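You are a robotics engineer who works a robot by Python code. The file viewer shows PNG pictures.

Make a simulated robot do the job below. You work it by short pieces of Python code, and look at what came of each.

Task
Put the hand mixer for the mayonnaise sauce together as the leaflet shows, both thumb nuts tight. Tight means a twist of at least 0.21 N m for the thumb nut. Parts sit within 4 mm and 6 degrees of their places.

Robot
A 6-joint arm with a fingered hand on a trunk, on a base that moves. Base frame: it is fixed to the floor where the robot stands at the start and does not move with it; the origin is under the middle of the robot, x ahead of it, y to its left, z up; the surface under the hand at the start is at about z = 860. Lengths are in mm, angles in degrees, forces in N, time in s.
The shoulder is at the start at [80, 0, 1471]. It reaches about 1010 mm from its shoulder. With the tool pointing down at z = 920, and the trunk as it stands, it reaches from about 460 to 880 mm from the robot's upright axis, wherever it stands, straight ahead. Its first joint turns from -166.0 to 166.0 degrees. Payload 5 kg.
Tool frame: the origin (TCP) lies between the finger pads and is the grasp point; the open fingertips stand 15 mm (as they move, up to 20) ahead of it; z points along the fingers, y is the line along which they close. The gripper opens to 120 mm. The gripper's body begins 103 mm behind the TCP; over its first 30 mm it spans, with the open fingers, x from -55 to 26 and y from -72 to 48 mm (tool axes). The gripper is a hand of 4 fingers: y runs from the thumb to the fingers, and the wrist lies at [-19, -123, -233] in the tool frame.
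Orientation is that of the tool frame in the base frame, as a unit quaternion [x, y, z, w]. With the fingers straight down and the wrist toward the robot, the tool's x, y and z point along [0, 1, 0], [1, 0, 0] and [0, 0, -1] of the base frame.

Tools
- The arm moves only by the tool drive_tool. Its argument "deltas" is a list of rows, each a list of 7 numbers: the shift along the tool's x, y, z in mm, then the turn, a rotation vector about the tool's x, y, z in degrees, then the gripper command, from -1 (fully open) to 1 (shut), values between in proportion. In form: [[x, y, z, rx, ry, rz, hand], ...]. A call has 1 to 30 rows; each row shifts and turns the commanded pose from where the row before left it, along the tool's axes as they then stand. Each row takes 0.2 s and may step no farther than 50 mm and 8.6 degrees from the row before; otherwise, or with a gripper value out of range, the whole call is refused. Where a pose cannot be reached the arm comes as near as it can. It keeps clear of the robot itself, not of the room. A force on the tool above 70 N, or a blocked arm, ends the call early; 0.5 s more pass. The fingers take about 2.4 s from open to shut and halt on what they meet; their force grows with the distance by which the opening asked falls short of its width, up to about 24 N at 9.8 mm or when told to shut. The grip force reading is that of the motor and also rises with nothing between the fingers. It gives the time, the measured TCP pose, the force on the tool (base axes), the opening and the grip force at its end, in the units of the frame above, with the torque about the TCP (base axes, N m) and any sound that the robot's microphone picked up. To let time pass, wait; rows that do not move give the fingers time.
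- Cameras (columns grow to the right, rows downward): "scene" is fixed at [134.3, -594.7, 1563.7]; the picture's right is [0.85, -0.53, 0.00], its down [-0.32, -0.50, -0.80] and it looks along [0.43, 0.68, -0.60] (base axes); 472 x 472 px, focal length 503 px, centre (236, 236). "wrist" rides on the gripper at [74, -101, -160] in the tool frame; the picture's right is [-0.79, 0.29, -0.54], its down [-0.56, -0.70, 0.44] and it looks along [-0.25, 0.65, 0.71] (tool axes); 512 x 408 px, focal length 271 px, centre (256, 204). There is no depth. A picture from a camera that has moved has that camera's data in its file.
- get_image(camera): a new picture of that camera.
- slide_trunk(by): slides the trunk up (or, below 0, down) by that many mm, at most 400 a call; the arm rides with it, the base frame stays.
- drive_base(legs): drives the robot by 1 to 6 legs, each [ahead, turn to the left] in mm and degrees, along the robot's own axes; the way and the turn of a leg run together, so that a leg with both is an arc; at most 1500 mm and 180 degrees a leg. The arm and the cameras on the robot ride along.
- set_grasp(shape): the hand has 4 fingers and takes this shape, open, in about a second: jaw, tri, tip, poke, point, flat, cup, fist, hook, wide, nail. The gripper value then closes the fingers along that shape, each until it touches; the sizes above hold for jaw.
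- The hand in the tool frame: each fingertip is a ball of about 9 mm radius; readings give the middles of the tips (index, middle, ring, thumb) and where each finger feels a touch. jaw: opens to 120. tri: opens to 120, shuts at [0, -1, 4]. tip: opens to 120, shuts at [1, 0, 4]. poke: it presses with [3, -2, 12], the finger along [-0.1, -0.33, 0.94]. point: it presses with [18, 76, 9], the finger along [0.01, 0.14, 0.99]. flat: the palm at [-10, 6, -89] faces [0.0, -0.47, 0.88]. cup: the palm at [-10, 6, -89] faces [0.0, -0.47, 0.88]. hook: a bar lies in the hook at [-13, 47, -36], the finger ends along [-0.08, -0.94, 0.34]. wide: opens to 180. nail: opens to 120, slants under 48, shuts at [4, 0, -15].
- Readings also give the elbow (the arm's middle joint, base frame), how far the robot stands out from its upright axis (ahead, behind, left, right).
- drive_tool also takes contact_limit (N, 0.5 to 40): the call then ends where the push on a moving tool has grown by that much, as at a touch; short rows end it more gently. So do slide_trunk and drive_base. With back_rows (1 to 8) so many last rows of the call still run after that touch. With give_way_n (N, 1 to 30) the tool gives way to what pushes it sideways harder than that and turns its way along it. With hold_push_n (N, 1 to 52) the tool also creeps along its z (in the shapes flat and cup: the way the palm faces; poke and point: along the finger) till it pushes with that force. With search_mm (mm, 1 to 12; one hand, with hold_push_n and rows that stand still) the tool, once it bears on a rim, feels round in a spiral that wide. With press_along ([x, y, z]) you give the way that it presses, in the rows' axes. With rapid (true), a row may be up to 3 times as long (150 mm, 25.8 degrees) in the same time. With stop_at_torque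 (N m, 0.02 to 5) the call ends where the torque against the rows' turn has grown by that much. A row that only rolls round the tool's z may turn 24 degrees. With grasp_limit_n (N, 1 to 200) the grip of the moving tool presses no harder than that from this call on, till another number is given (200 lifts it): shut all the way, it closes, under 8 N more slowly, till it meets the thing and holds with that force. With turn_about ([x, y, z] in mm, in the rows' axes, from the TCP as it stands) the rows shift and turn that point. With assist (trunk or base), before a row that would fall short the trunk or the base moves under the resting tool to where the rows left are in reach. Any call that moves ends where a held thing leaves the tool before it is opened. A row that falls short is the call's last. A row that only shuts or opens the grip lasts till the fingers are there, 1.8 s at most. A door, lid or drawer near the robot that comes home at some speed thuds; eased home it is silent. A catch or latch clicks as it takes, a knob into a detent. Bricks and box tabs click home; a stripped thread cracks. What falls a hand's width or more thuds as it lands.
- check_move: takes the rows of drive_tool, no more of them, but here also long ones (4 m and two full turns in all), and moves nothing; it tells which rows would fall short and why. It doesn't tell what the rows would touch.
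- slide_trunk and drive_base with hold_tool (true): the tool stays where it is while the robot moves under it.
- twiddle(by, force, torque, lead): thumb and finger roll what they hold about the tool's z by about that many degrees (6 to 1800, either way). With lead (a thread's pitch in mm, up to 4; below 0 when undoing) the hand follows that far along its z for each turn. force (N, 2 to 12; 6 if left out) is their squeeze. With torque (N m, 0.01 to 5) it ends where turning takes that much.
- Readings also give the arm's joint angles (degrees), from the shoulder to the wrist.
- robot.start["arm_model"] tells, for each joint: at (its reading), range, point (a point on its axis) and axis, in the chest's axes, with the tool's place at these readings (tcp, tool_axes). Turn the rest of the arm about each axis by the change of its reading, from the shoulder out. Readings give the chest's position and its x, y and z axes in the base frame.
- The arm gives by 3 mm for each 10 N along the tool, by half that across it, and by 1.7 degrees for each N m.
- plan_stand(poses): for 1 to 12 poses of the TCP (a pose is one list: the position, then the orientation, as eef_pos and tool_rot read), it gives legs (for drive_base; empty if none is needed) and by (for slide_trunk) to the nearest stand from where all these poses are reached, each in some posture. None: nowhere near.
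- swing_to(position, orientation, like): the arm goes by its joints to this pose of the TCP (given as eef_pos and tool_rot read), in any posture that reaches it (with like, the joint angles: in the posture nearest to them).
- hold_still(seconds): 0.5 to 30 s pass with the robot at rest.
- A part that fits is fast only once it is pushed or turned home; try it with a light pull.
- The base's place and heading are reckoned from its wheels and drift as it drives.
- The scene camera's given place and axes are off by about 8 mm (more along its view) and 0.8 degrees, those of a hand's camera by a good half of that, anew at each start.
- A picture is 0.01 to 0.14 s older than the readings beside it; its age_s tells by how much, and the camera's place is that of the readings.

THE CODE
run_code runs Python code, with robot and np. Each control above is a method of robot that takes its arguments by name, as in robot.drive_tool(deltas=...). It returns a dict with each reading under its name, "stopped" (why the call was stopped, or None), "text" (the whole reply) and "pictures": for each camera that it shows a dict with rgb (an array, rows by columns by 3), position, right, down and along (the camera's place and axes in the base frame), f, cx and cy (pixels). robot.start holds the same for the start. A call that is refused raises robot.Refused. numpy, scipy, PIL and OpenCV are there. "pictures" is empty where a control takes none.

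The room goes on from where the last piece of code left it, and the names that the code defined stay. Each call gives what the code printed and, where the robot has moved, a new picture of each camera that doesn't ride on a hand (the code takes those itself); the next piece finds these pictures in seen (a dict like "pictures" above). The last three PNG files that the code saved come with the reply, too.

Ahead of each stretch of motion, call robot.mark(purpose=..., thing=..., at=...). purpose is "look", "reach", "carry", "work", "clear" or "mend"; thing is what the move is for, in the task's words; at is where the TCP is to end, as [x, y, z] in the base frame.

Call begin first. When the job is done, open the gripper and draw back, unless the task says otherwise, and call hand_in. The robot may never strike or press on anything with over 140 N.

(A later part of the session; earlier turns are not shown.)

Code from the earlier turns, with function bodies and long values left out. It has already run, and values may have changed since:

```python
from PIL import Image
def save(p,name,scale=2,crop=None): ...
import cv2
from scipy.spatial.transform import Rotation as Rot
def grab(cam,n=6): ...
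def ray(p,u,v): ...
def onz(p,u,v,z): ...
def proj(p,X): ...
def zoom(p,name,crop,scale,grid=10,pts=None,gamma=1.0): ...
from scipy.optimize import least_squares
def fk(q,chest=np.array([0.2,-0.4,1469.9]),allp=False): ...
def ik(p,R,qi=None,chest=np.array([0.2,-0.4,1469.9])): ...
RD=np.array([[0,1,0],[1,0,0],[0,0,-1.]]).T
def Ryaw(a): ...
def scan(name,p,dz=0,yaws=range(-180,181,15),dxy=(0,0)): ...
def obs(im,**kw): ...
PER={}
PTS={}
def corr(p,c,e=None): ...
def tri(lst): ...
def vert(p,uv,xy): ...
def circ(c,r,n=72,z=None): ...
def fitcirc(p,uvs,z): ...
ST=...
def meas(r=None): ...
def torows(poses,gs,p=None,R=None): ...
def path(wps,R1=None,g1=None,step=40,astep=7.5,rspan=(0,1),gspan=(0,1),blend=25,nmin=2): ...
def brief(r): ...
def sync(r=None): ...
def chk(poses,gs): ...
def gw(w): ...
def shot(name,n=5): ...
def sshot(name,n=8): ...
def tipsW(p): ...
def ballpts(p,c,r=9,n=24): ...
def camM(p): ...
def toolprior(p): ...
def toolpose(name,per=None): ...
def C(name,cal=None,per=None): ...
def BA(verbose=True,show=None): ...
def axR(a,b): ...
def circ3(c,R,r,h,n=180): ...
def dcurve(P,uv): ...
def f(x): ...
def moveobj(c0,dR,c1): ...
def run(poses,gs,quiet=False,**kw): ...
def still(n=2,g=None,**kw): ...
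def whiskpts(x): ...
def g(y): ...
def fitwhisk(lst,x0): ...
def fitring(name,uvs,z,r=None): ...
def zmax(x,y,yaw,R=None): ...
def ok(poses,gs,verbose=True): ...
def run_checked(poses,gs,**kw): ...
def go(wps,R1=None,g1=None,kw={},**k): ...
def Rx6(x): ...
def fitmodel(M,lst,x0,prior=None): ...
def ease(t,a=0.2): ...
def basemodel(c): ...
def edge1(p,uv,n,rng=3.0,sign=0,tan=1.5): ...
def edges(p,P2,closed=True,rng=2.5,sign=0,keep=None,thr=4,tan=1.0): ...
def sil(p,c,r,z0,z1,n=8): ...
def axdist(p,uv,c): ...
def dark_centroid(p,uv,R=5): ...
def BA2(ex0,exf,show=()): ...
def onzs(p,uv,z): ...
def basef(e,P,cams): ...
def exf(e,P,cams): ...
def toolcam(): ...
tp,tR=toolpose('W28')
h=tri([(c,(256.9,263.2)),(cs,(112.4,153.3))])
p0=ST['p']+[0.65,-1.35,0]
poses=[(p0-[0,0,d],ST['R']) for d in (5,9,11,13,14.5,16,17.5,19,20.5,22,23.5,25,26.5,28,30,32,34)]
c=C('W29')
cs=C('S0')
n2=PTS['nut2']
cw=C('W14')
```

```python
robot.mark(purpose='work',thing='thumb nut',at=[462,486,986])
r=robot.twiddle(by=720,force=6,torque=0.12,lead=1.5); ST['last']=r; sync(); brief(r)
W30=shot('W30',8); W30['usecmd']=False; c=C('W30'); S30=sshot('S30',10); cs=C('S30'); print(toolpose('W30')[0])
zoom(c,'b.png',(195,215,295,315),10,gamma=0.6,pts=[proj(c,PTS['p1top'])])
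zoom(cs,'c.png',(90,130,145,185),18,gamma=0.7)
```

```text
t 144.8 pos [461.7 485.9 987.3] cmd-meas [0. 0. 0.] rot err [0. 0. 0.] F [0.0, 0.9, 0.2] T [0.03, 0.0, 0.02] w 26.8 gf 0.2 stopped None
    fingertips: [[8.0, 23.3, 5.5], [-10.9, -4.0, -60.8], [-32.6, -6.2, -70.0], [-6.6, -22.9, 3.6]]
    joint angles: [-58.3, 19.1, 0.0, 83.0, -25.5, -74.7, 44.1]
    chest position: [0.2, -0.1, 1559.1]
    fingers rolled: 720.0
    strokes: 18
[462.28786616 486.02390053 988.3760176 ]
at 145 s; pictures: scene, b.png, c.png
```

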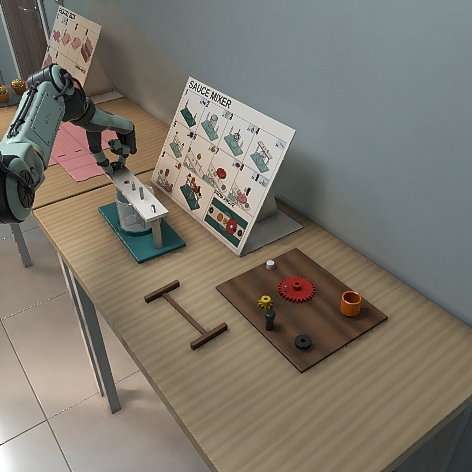

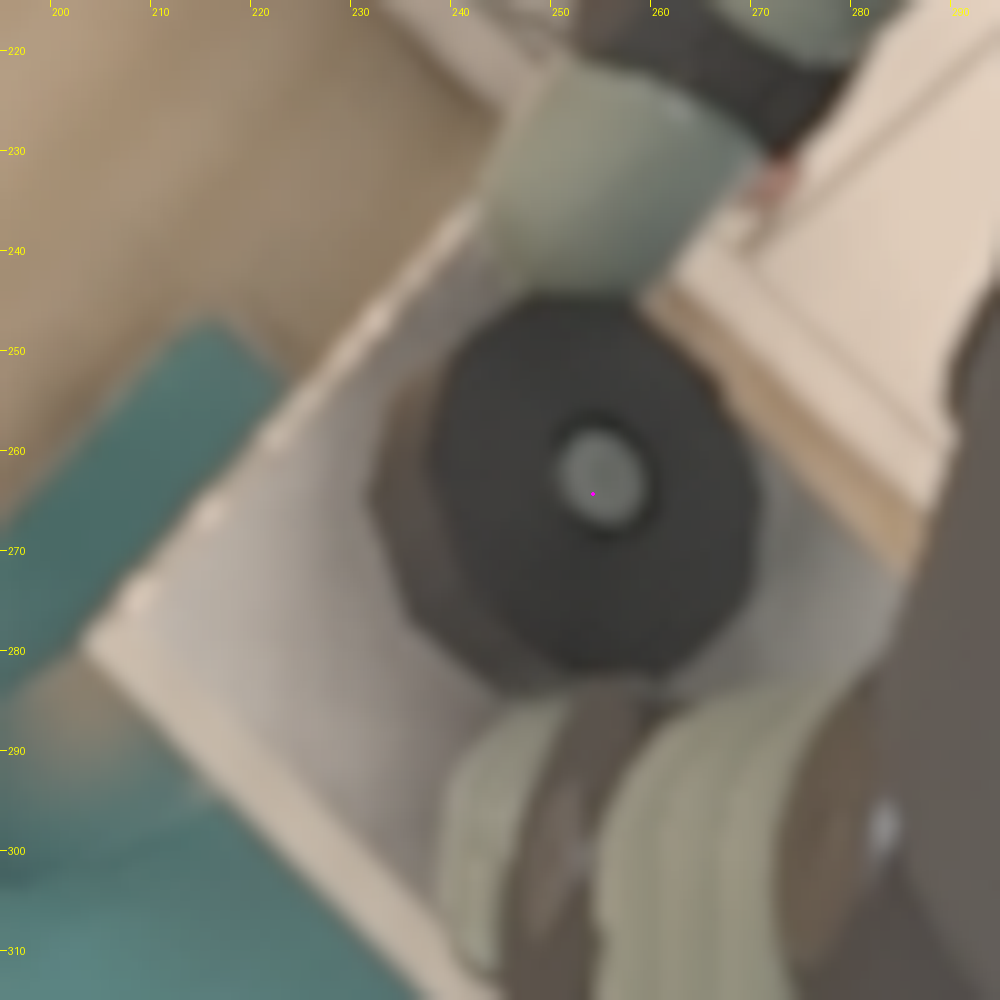

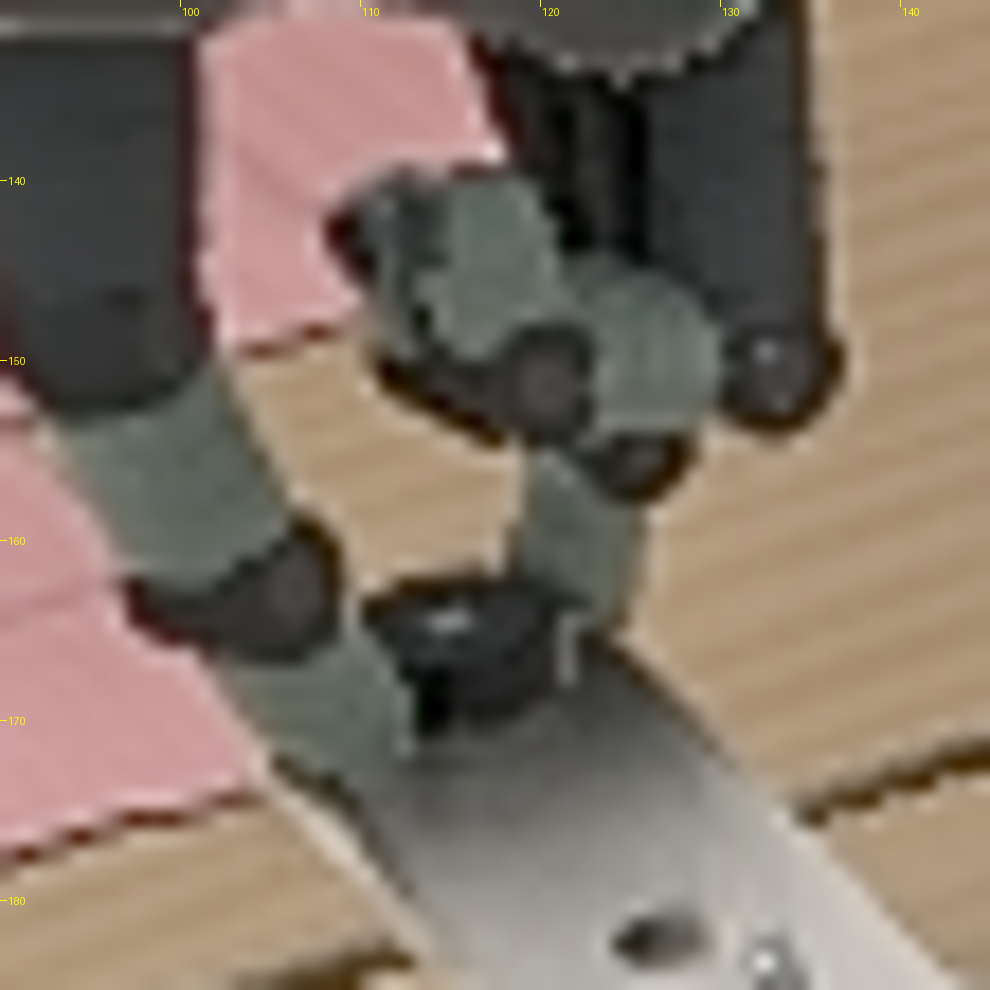

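```python
r=run_checked([(ST['p']-[0,0,2.3],ST['R'])],[gw(31)],quiet=True)
r=robot.twiddle(by=400,force=8,torque=0.28,lead=1.0); ST['last']=r; sync(); brief(r)
W31=shot('W31',8); W31['usecmd']=False; c=C('W31'); S31=sshot('S31',10); cs=C('S31'); print(toolpose('W31')[0])
zoom(c,'b.png',(195,215,295,315),10,gamma=0.6,pts=[proj(c,PTS['p1top'])])
zoom(cs,'c.png',(90,130,145,185),18,gamma=0.7)
```

```text
t 181.7 pos [465.4 486.3 983.3] cmd-meas [0. 0. 0.] rot err [0. 0. 0.] F [0.4, -0.6, 2.5] T [-0.03, 0.01, 0.01] w 40.2 gf 0.0 stopped None
    mean force: [-0.86, -0.51, 3.24]
    fingertips: [[0.4, 27.4, 3.7], [-11.1, -3.7, -64.3], [-33.4, -6.5, -73.1], [-2.3, -29.9, 2.8]]
    touch: [[-0.2, 24.8, 11.7], -, -, [-3.1, -27.1, 11.7]]
    joint angles: [-61.2, 23.5, 0.0, 75.4, -33.4, -82.1, 64.5]
    chest position: [0.2, -0.2, 1559.2]
    fingers rolled: 400.0
    strokes: 10
[464.94483659 486.10596572 983.18245229]
at 182 s; pictures: scene, b.png, c.png
```

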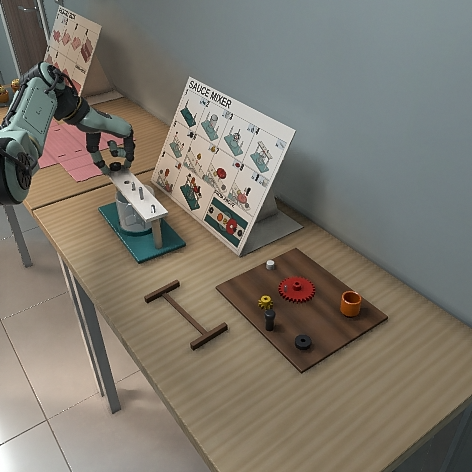

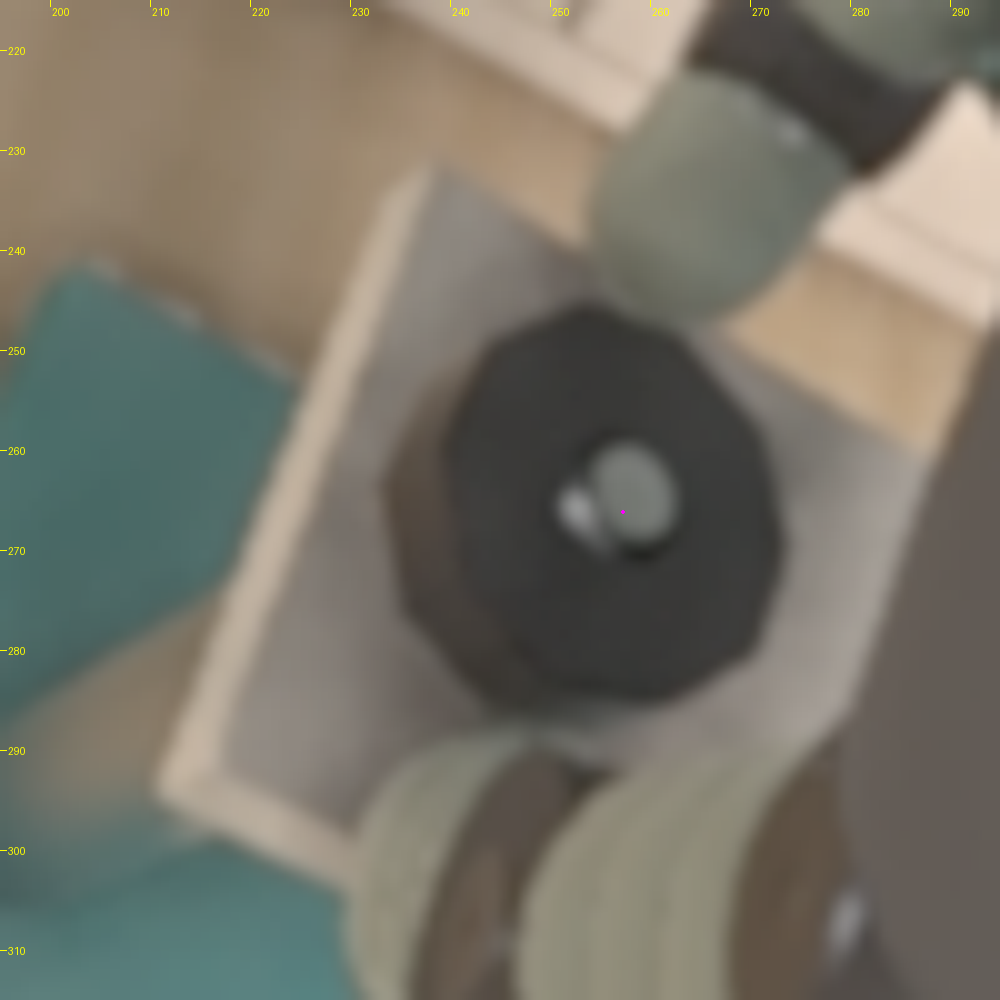

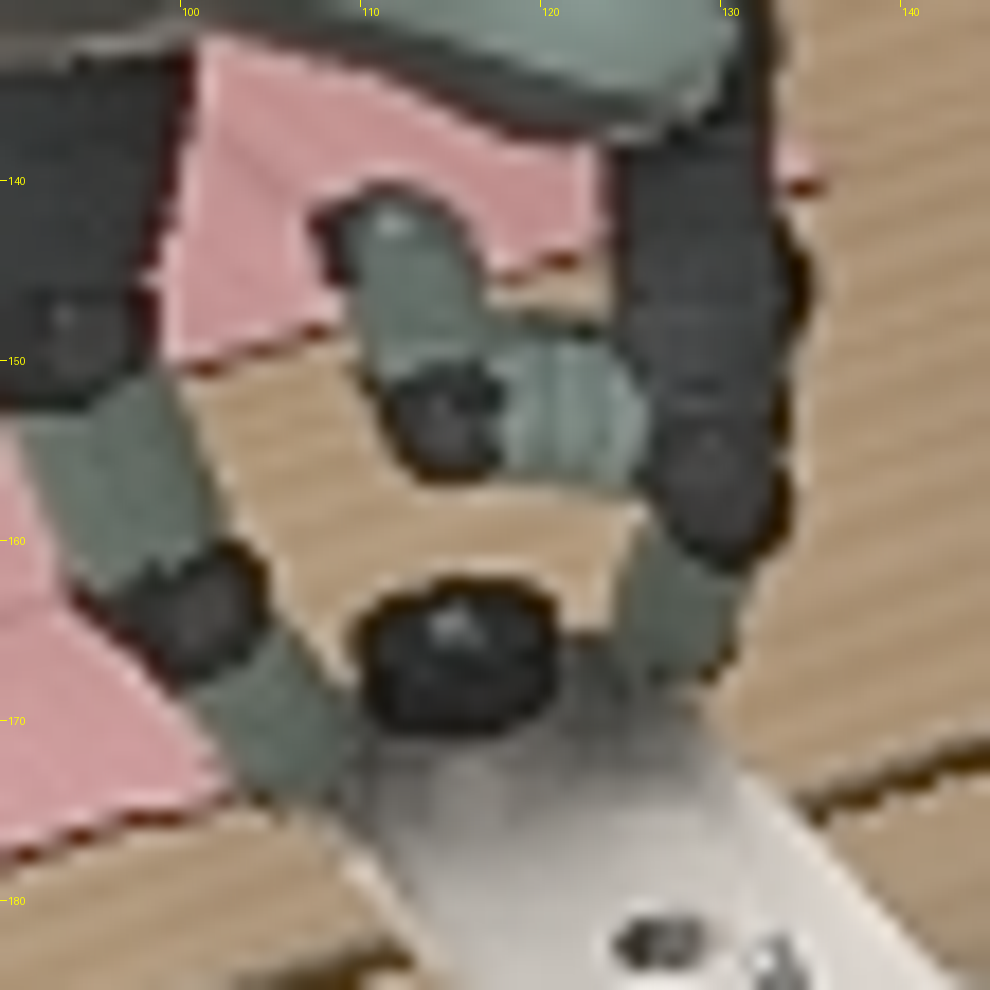

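```python
print(r['text']); print(Rot.from_matrix(ST['R']@RD.T).as_euler('xyz',degrees=True))
def nutfit(name,studuv,keep,k='p1top',z0=984):
    c=C(name); s=onz(c,*studuv,PTS[k][2])
    x=np.array([z0,14.2])
    for it in range(2):
        E=edges(c,proj(c,circ(np.r_[s[:2],x[0]],x[1],60)),rng=2.5,keep=keep,thr=2,sign=1)
        x=least_squares(lambda x:np.linalg.norm(onzs(c,E,x[0])[:,:2]-s[:2],axis=1)-x[1],x,loss='soft_l1',f_scale=0.3).x
    print(name,'stud',s.round(2),'nut top z,r',x.round(2),len(E)); return E,s,x
E,s,x=nutfit('W31',(258.4,264.2),lambda q:q[0]>243+max(0,q[1]-260)*0.55,z0=982.5)
zoom(c,'a.png',(225,235,285,295),16,gamma=0.45,pts=np.r_[E,proj(c,circ(np.r_[s[:2],971],14.3,30))])
E,s,x=nutfit('W30',(255.2,262.7),lambda q:q[0]>260 and q[1]<280 or (q[1]<252 and 240<q[0]<246),z0=984.5)
```

```text
clock: 181.7
eef_pos: [465.4, 486.3, 983.3]
tool_rot: [0.728, 0.685, 0.003, 0.001]
contact_force: [0.4, -0.6, 2.5]
mean force: [-0.86, -0.51, 3.24]
ft_torque: [-0.03, 0.01, 0.01]
gripper_width: 40.2
grip_force: 0.0
shape: tip
fingertips: [[0.4, 27.4, 3.7], [-11.1, -3.7, -64.3], [-33.4, -6.5, -73.1], [-2.3, -29.9, 2.8]]
touch: [[-0.2, 24.8, 11.7], -, -, [-3.1, -27.1, 11.7]]
joint angles: [-61.2, 23.5, 0.0, 75.4, -33.4, -82.1, 64.5]
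elbow: [177.1, 172.2, 1201.8]
trunk travel left (down, up): [-839.0, 1.0]
robot x, y, heading: [1.4, 3.3, 0.2]
stands out: [524.0, 296.0, 583.0, 338.0]
chest position: [0.2, -0.2, 1559.2]
chest axes: [[1.0, -0.0001, 0.0], [0.0001, 1.0, 0.0], [0.0, 0.0, 1.0]]
fingers rolled: 400.0
strokes: 10
[ 0.17190993 -0.31915922 -3.4866195 ]
W31 stud [463.9  486.85 985.19] nut top z,r [983.36  14.48] 39
W30 stud [463.68 487.52 985.19] nut top z,r [985.23  14.33] 25
at 182 s; pictures: a.png
```

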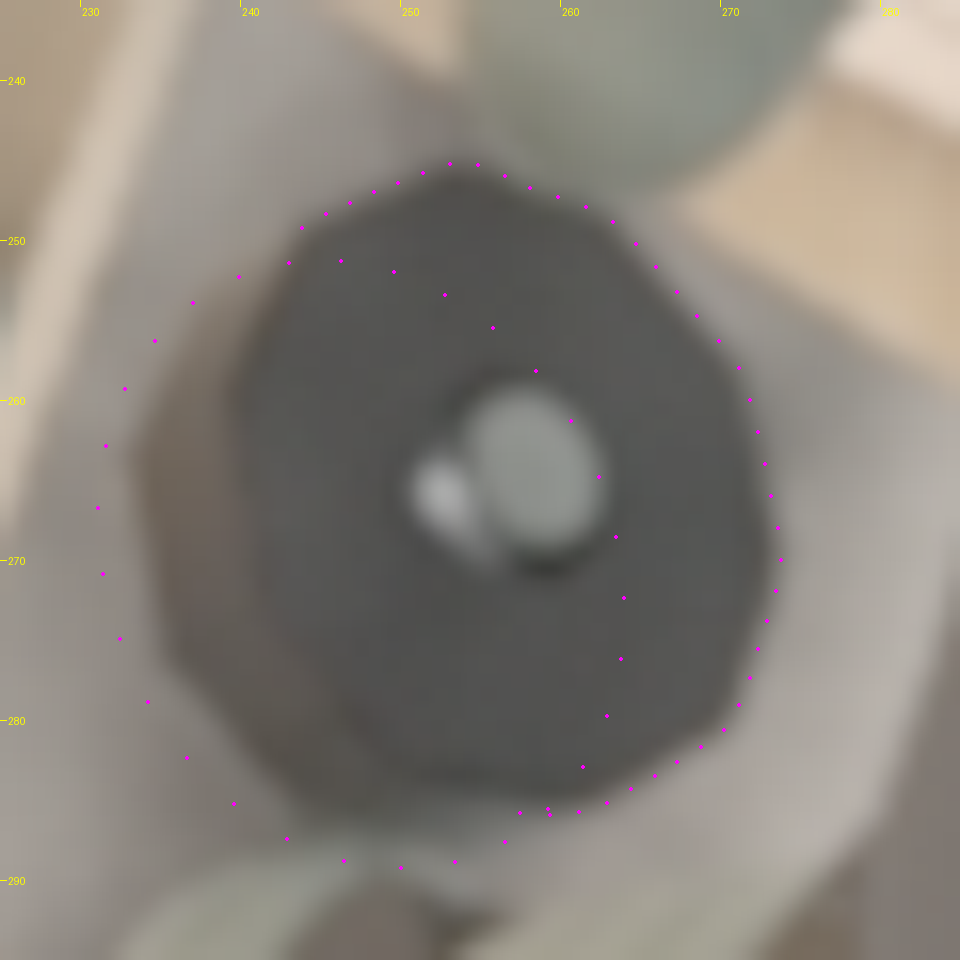

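```python
a=C('S28')['rgb']; b=C('S31')['rgb']
def shift(a,b,box):
    x0,y0,x1,y1=box; A=a[y0:y1,x0:x1].mean(2).astype(np.float32); B=b[y0:y1,x0:x1].mean(2).astype(np.float32)
    M=np.eye(2,3,dtype=np.float32); cc,M=cv2.findTransformECC(A,B,M,cv2.MOTION_TRANSLATION,(3,100,1e-6),None,1); return M[:,2].round(2),round(cc,3)
print('base near',shift(a,b,(128,240,192,268)),'base far',shift(a,b,(92,198,116,222)),'tray',shift(a,b,(255,275,320,335)))
tp,tR=toolpose('W31'); sT=tR.T@(np.r_[463.9,486.85,983]-tp); print(sT)
r=run_checked([(ST['p']+ST['R']@np.array([0.3,-0.6,-2.0]),ST['R'])],[gw(38)],quiet=True)
r=still(2,1.0,grasp_limit_n=200)
def turnrows(total,step,axis_tool=(0.4,-0.4,0),lead=0):
    c0=ST['p']+ST['R']@np.array(axis_tool); n=int(np.ceil(abs(total)/step)); out=[]
    for k in range(1,n+1):
        a=total*k/n; dR=Rot.from_euler('z',-a,degrees=True).as_matrix()
        out.append((c0+dR@(ST['p']-c0)-[0,0,lead*a/360],dR@ST['R']))
    return out
def yaw(R=None): return Rot.from_matrix((ST['R'] if R is None else R)@RD.T).as_euler('xyz',degrees=True)[2]
poses=turnrows(56,2)
r=run_checked(poses,[1.0]*len(poses),stop_at_torque=0.26); print(yaw())
```

```text
base near (array([0.02, 0.  ], dtype=float32), 0.998) base far (array([0.03, 0.02], dtype=float32), 0.996) tray (array([-0.01, -0.  ], dtype=float32), 0.997)
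[ 0.67780633 -1.08931496  0.18036304]
t 183.7 pos [464.5 485.7 985.3] cmd-meas [ 0.3  0.9 -0. ] rot err [-0.07  0.25  0.  ] F [0.7, -0.3, 1.5] T [-0.02, -0.18, 0.02] w 30.0 gf 5.4 stopped None
    mean force: [0.79, -0.14, 0.49]
    fingertips: [[0.6, 23.0, 4.6], [-11.5, -5.0, -59.4], [-32.3, -8.3, -68.8], [0.2, -23.6, 3.7]]
    touch: [[-0.2, 25.1, 14.9], -, -, [0.3, -17.2, 4.6]]
    joint angles: [-61.3, 23.5, 0.0, 75.7, -33.6, -82.4, 64.5]
    joints allow a turn about the tool's z of: [60.0, -150.0]
    chest position: [0.3, -0.2, 1559.1]
t 186.8 pos [464.9 485.9 985. ] cmd-meas [-0.6  0.6  0.3] rot err [ -0.17  -0.02 -38.2 ] F [0.1, 0.6, 0.6] T [0.03, -0.03, 0.32] w 23.6 gf 24.1 stopped stopped in row 10: the torque grew by the amount asked; the commanded pose is now the measured one
    fingertips: [[1.2, 19.0, 4.5], [-11.2, -2.7, -69.4], [-33.1, -5.4, -76.5], [-4.2, -22.5, 3.2]]
    touch: [[0.6, 14.6, 5.3], -, -, [-1.1, -15.4, 2.4]]
    joint angles: [-63.0, 29.3, 0.0, 66.3, -36.9, -90.8, 82.2]
    joints allow a turn about the tool's z of: [40.0, -170.0]
    chest position: [0.4, 0.0, 1559.1]
    stopped in row 10: the torque grew by the amount asked; the commanded pose is now the measured one
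-21.284618185814573
at 187 s; pictures: scene
```

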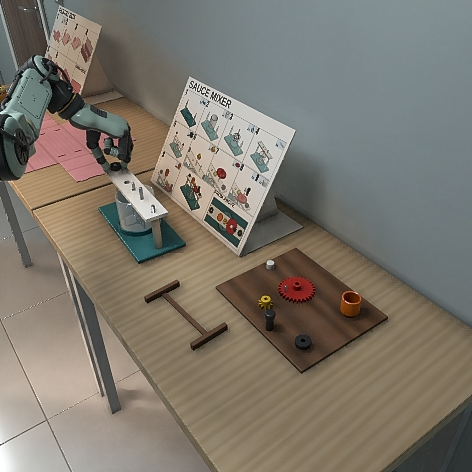

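```python
W32=shot('W32',8); W32['usecmd']=False; c=C('W32'); S32=sshot('S32',10); cs=C('S32')
print(robot.get_image(camera='wrist')['text'][:300])
zoom(c,'b.png',(195,215,295,315),10,gamma=0.6,pts=[proj(c,PTS['p1top'])])
zoom(cs,'c.png',(90,130,145,185),18,gamma=0.7)
print('base near',shift(a,S32['rgb'],(128,240,192,268)),'base far',shift(a,S32['rgb'],(92,198,116,222)))
def rectify(name,cen,z,half=22,px=16,gamma=0.5):
    p=C(name); g=(np.arange(2*half*px)+.5)/px-half
    X=np.stack([cen[0]-g[:,None]+0*g[None],cen[1]-g[None]+0*g[:,None],np.full((len(g),len(g)),z)],-1).reshape(-1,3)
    uv=proj(p,X).reshape(len(g),len(g),2)-0.5
    im=cv2.remap(p['rgb'].astype(np.float32),uv[...,0].astype(np.float32),uv[...,1].astype(np.float32),cv2.INTER_CUBIC)
    return (255*(np.clip(im,0,255)/255)**gamma).astype(np.uint8)
Image.fromarray(np.hstack([rectify('W31',(463.5,487),983,px=12),rectify('W32',(463.5,487),983,px=12)])).save('a.png')
```

```text
taken
base near (array([0.02, 0.01], dtype=float32), 0.997) base far (array([-0.02,  0.02], dtype=float32), 0.991)
at 187 s; pictures: b.png, c.png, a.png
```

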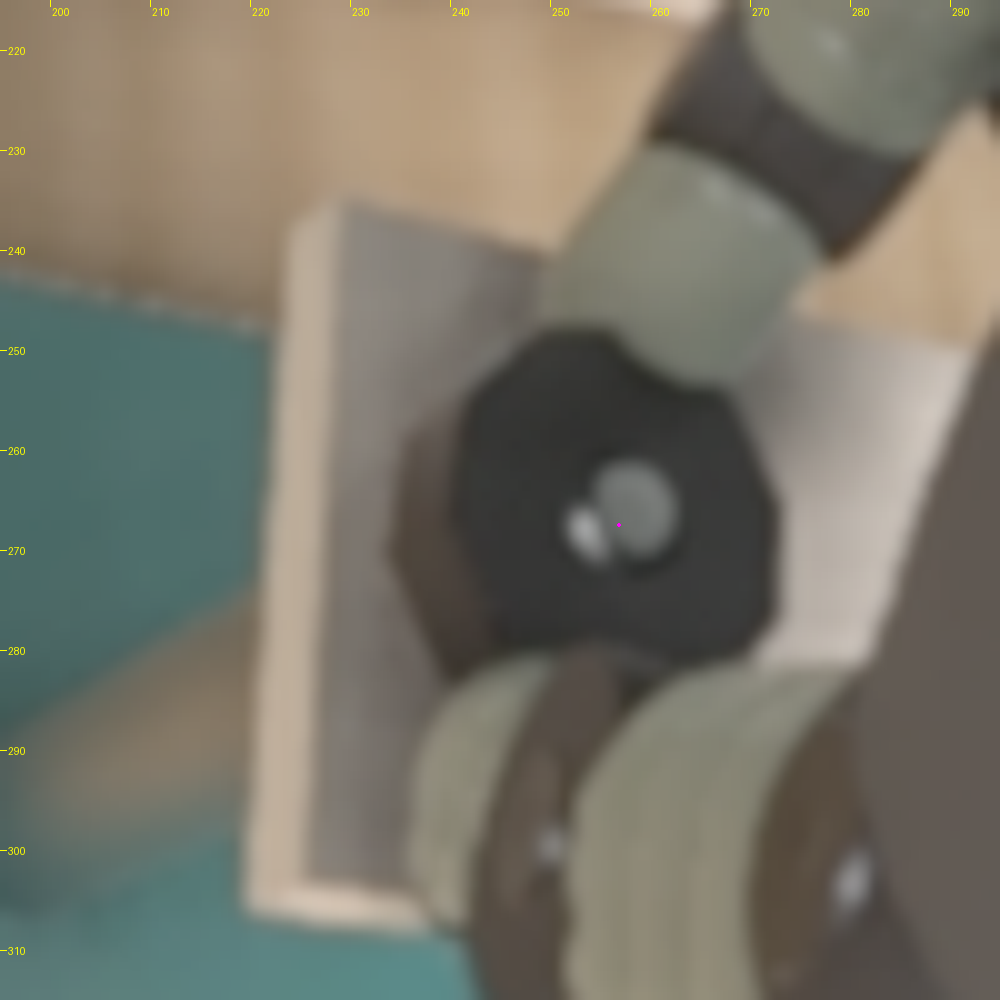

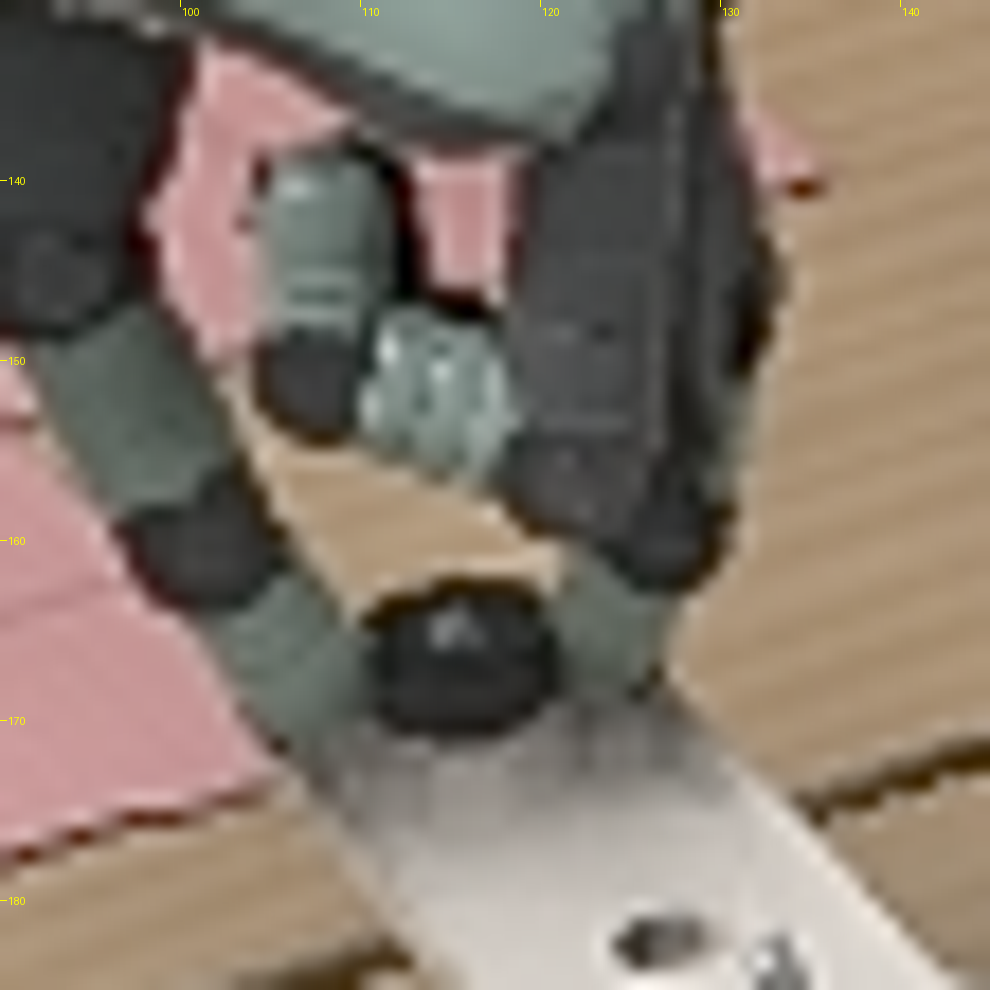

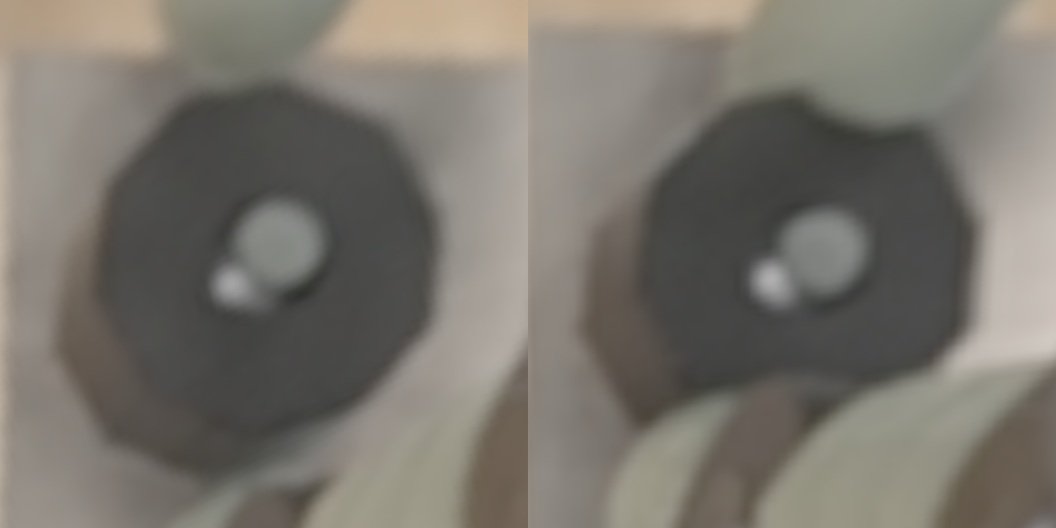

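```python
print('handle foot',vert(C('W7'),(202,261),PTS['hand'][:2]))
def ncc_plane(n1,n2,cen,half,zs):
    out=[]
    for z in zs:
        A=rectify(n1,cen,z,half=half,px=1,gamma=1).astype(np.float32).mean(2); B=rectify(n2,cen,z,half=half,px=1,gamma=1).astype(np.float32).mean(2)
        A=cv2.GaussianBlur(A,(0,0),1.5)-cv2.GaussianBlur(A,(0,0),8); B=cv2.GaussianBlur(B,(0,0),1.5)-cv2.GaussianBlur(B,(0,0),8)
        out.append(np.corrcoef(A.ravel(),B.ravel())[0,1])
    return np.round(out,2)
zs=np.arange(860,876,2); print(zs)
print(ncc_plane('W7','S0',(570,40),26,zs)); print(ncc_plane('W7','S0',(610,-90),26,zs))
cs=C('S32'); st=PTS['p1top']
zoom(cs,'a.png',(100,152,132,180),32,gamma=0.5,pts=np.vstack([proj(cs,circ(st,14.5,30,z=z)) for z in (982.7,970.5)]))
cw=C('W7'); zoom(cw,'b.png',(110,100,170,165),16,gamma=0.5,pts=np.vstack([proj(cw,circ(PTS['nut1'],14.5,30,z=z)) for z in (882.5,873.5)]+[proj(cw,circ(PTS['cap'],9.5,24,z=z)) for z in (881.2,866)]))
cw=C('W17'); zoom(cw,'c.png',(260,108,310,160),18,gamma=0.5,pts=np.vstack([proj(cw,circ(PTS['nut1'],14.5,30,z=z)) for z in (882.5,873.5)]+[proj(cw,circ(PTS['cap'],9.5,24,z=z)) for z in (881.2,866)]))
```

```text
handle foot [526.91627143 -68.84173495 869.16044173]
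[860 862 864 866 868 870 872 874]
[0.76 0.84 0.92 0.97 0.97 0.92 0.87 0.86]
[0.94 0.96 0.96 0.96 0.94 0.91 0.87 0.85]
at 187 s; pictures: a.png, b.png, c.png
```

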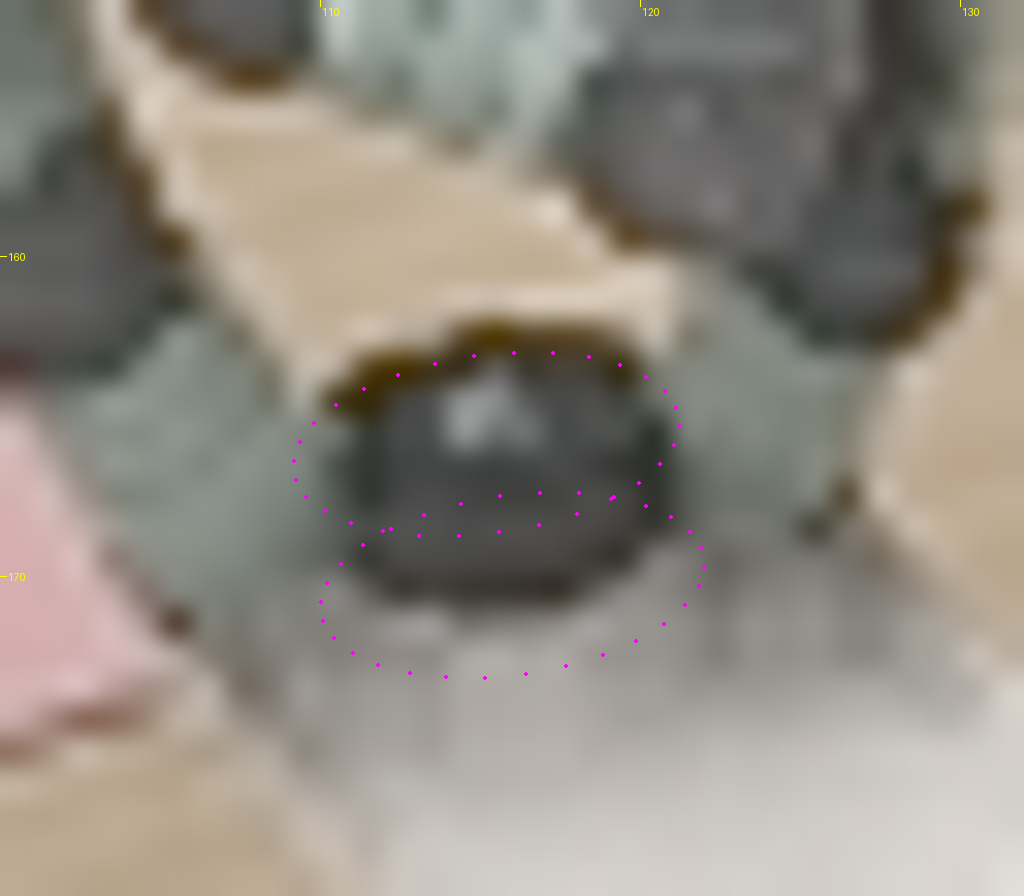

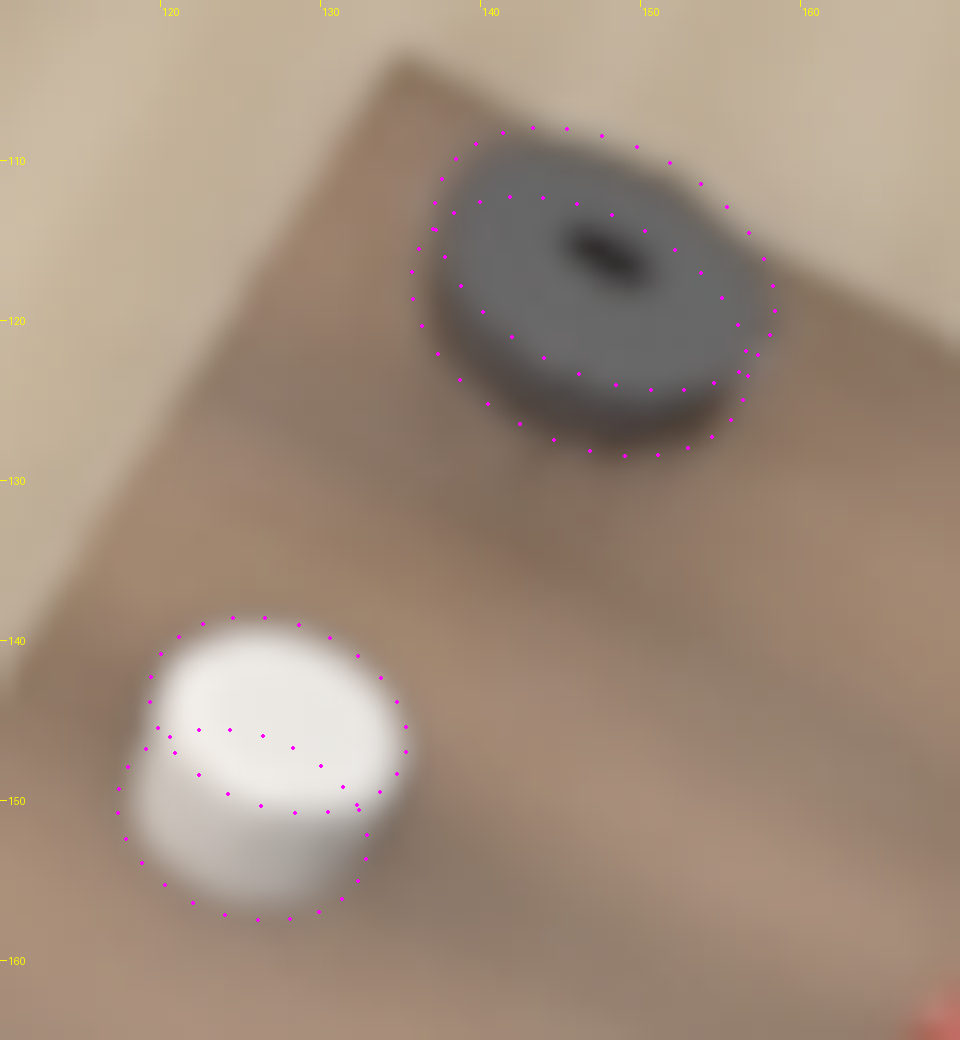

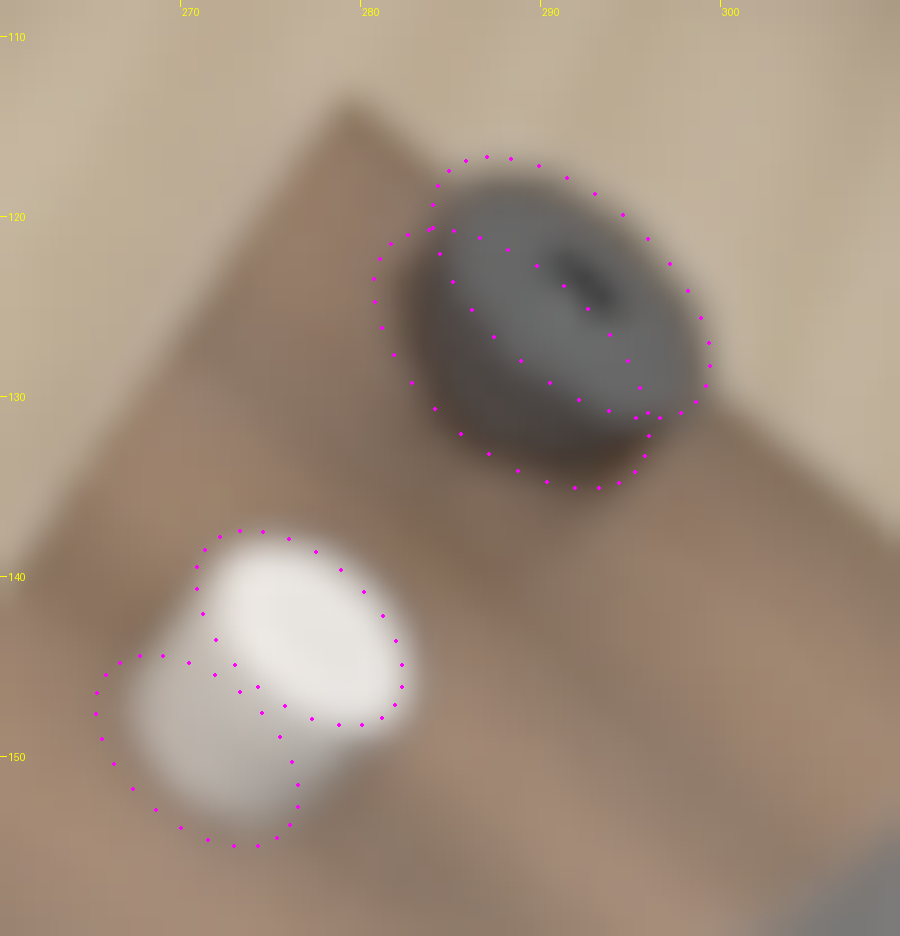

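```python
robot.mark(purpose='clear',thing='thumb nut',at=[465,486,1030])
r=run_checked([(ST['p']+[0,0,0.7],ST['R'])],[gw(46)],quiet=True); print(r['ft_torque'],r['gripper_width'])
r=still(1,gw(46),quiet=True) if r['gripper_width']<38 else r; print(r['ft_torque'],r['gripper_width'])
n2=PTS['nut2']
robot.mark(purpose='reach',thing='thumb nut',at=[552,-137,883])
r=go([ST['p']+[0,0,50],(525,250,1030),(548,-110,955),(n2[0],n2[1],912)],Ryaw(-12),g1=gw(46),blend=35,rspan=(0.1,0.9))
W33=shot('W33',10); c=C('W33'); S33=sshot('S33')
zoom(c,'a.png',(0,0,512,408),2.4,grid=20,pts=proj(c,np.array([PTS[k] for k in ('cap','ghub','gpin','pinion','hand','nut2','fun','tr4')])))
zoom(c,'b.png',(200,230,290,320),11,gamma=0.5,pts=proj(c,circ(n2,14.4,30)))
```

```text
[-0.01, 0.03, -0.03] 48.6
[-0.01, 0.03, -0.03] 48.6
t 193.6 pos [ 547.8 -136.1  913.2] cmd-meas [ 4.6 -0.6 -1.2] rot err [-0.02 -0.16  0.34] F [0.2, -0.6, 0.0] T [0.01, 0.03, -0.01] w 48.3 gf 0.1 stopped None
    fingertips: [[0.2, 31.7, 4.0], [-11.1, -4.7, -55.5], [-33.4, -7.5, -66.3], [-1.2, -33.3, 3.1]]
    joint angles: [20.6, -1.9, 0.0, 97.4, 5.8, -59.2, -9.6]
    joints allow a turn about the tool's z of: [170.0, -160.0]
    chest position: [0.2, -0.3, 1559.1]
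at 194 s; pictures: scene, a.png, b.png
```

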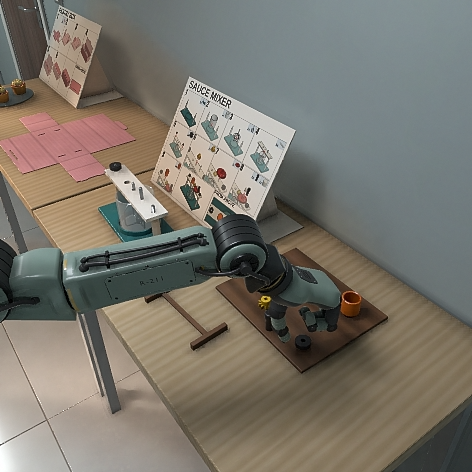

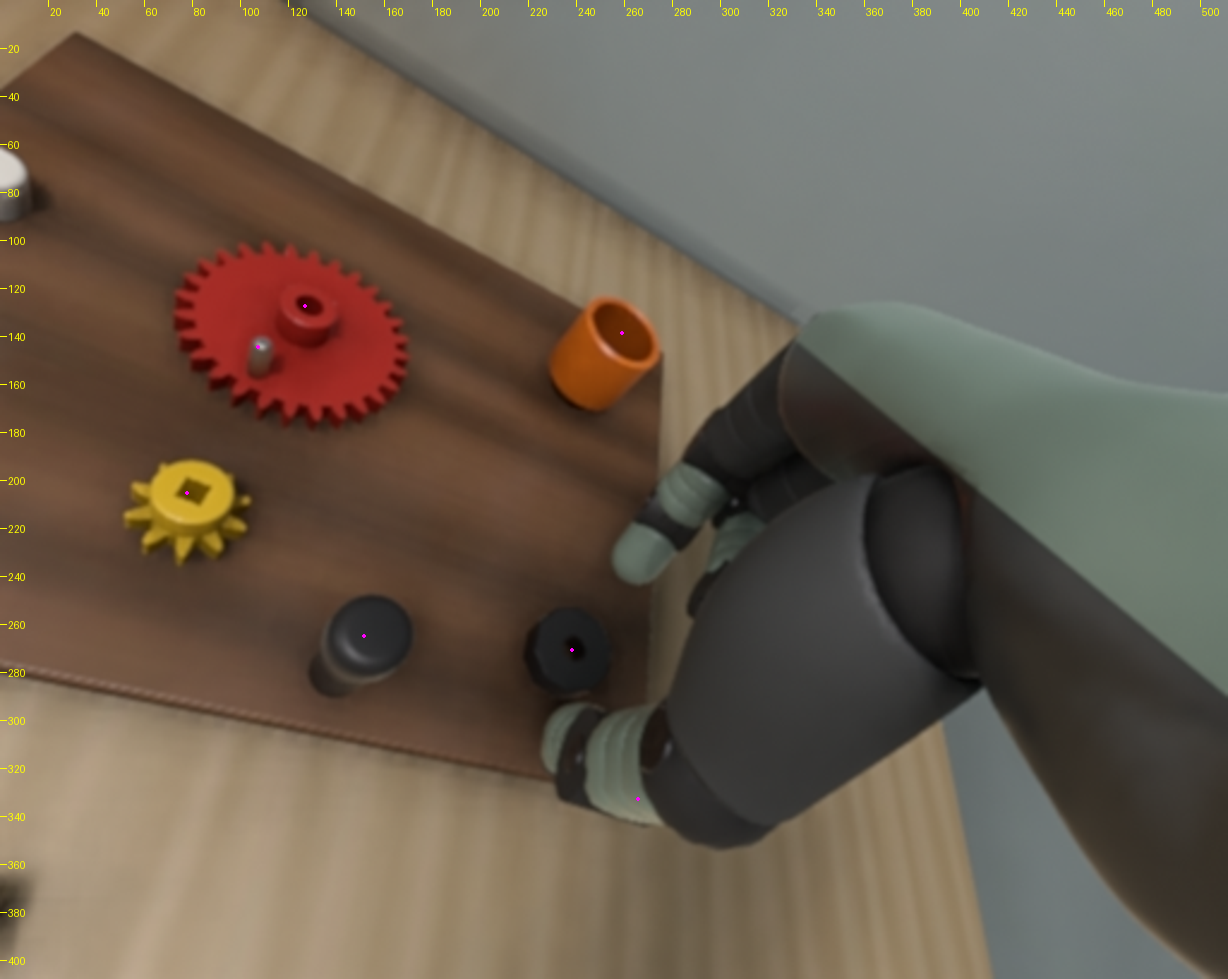

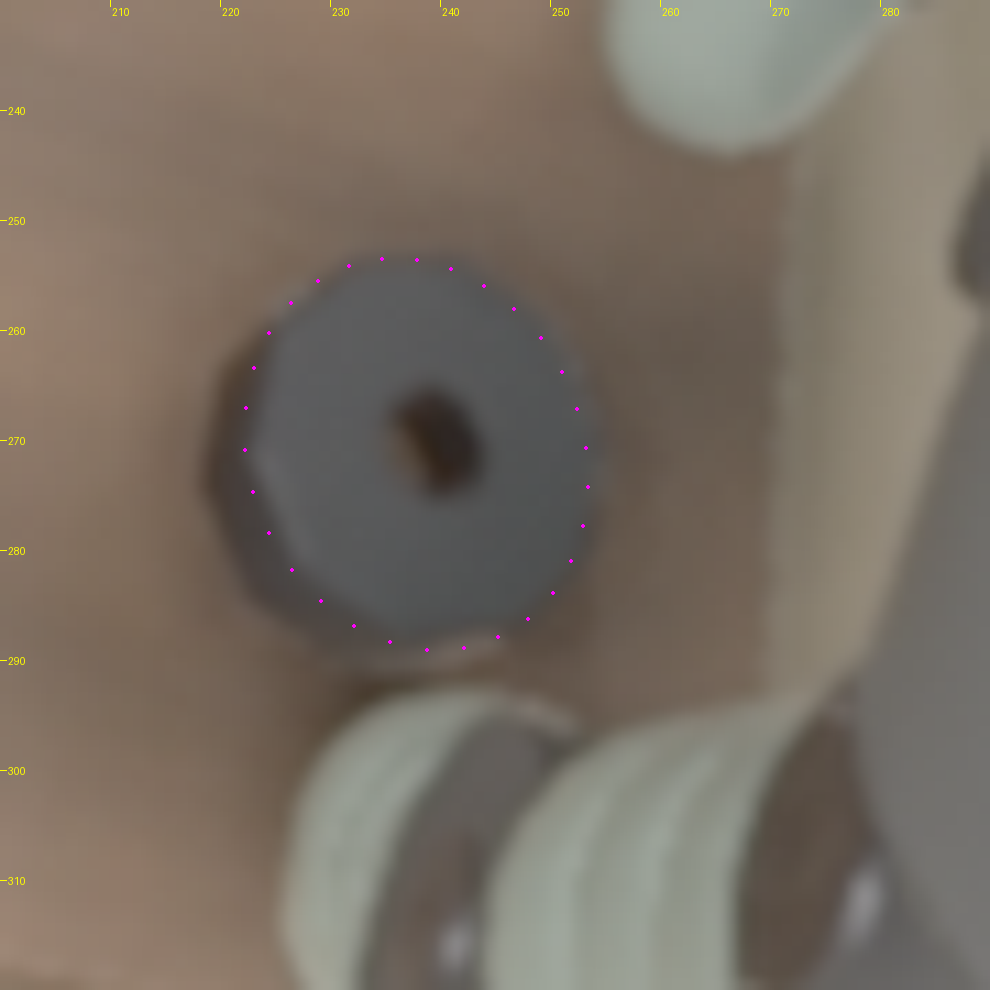

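```python
W33['usecmd']=False; W33.pop('tp',None); c=C('W33')
zoom(c,'a.png',(45,180,115,245),16,gamma=0.8)
zoom(c,'b.png',(65,92,180,188),10,gamma=0.8)
zoom(c,'c.png',(120,115,285,300),6,gamma=0.7)
```

```text
at 194 s; pictures: a.png, b.png, c.png
```

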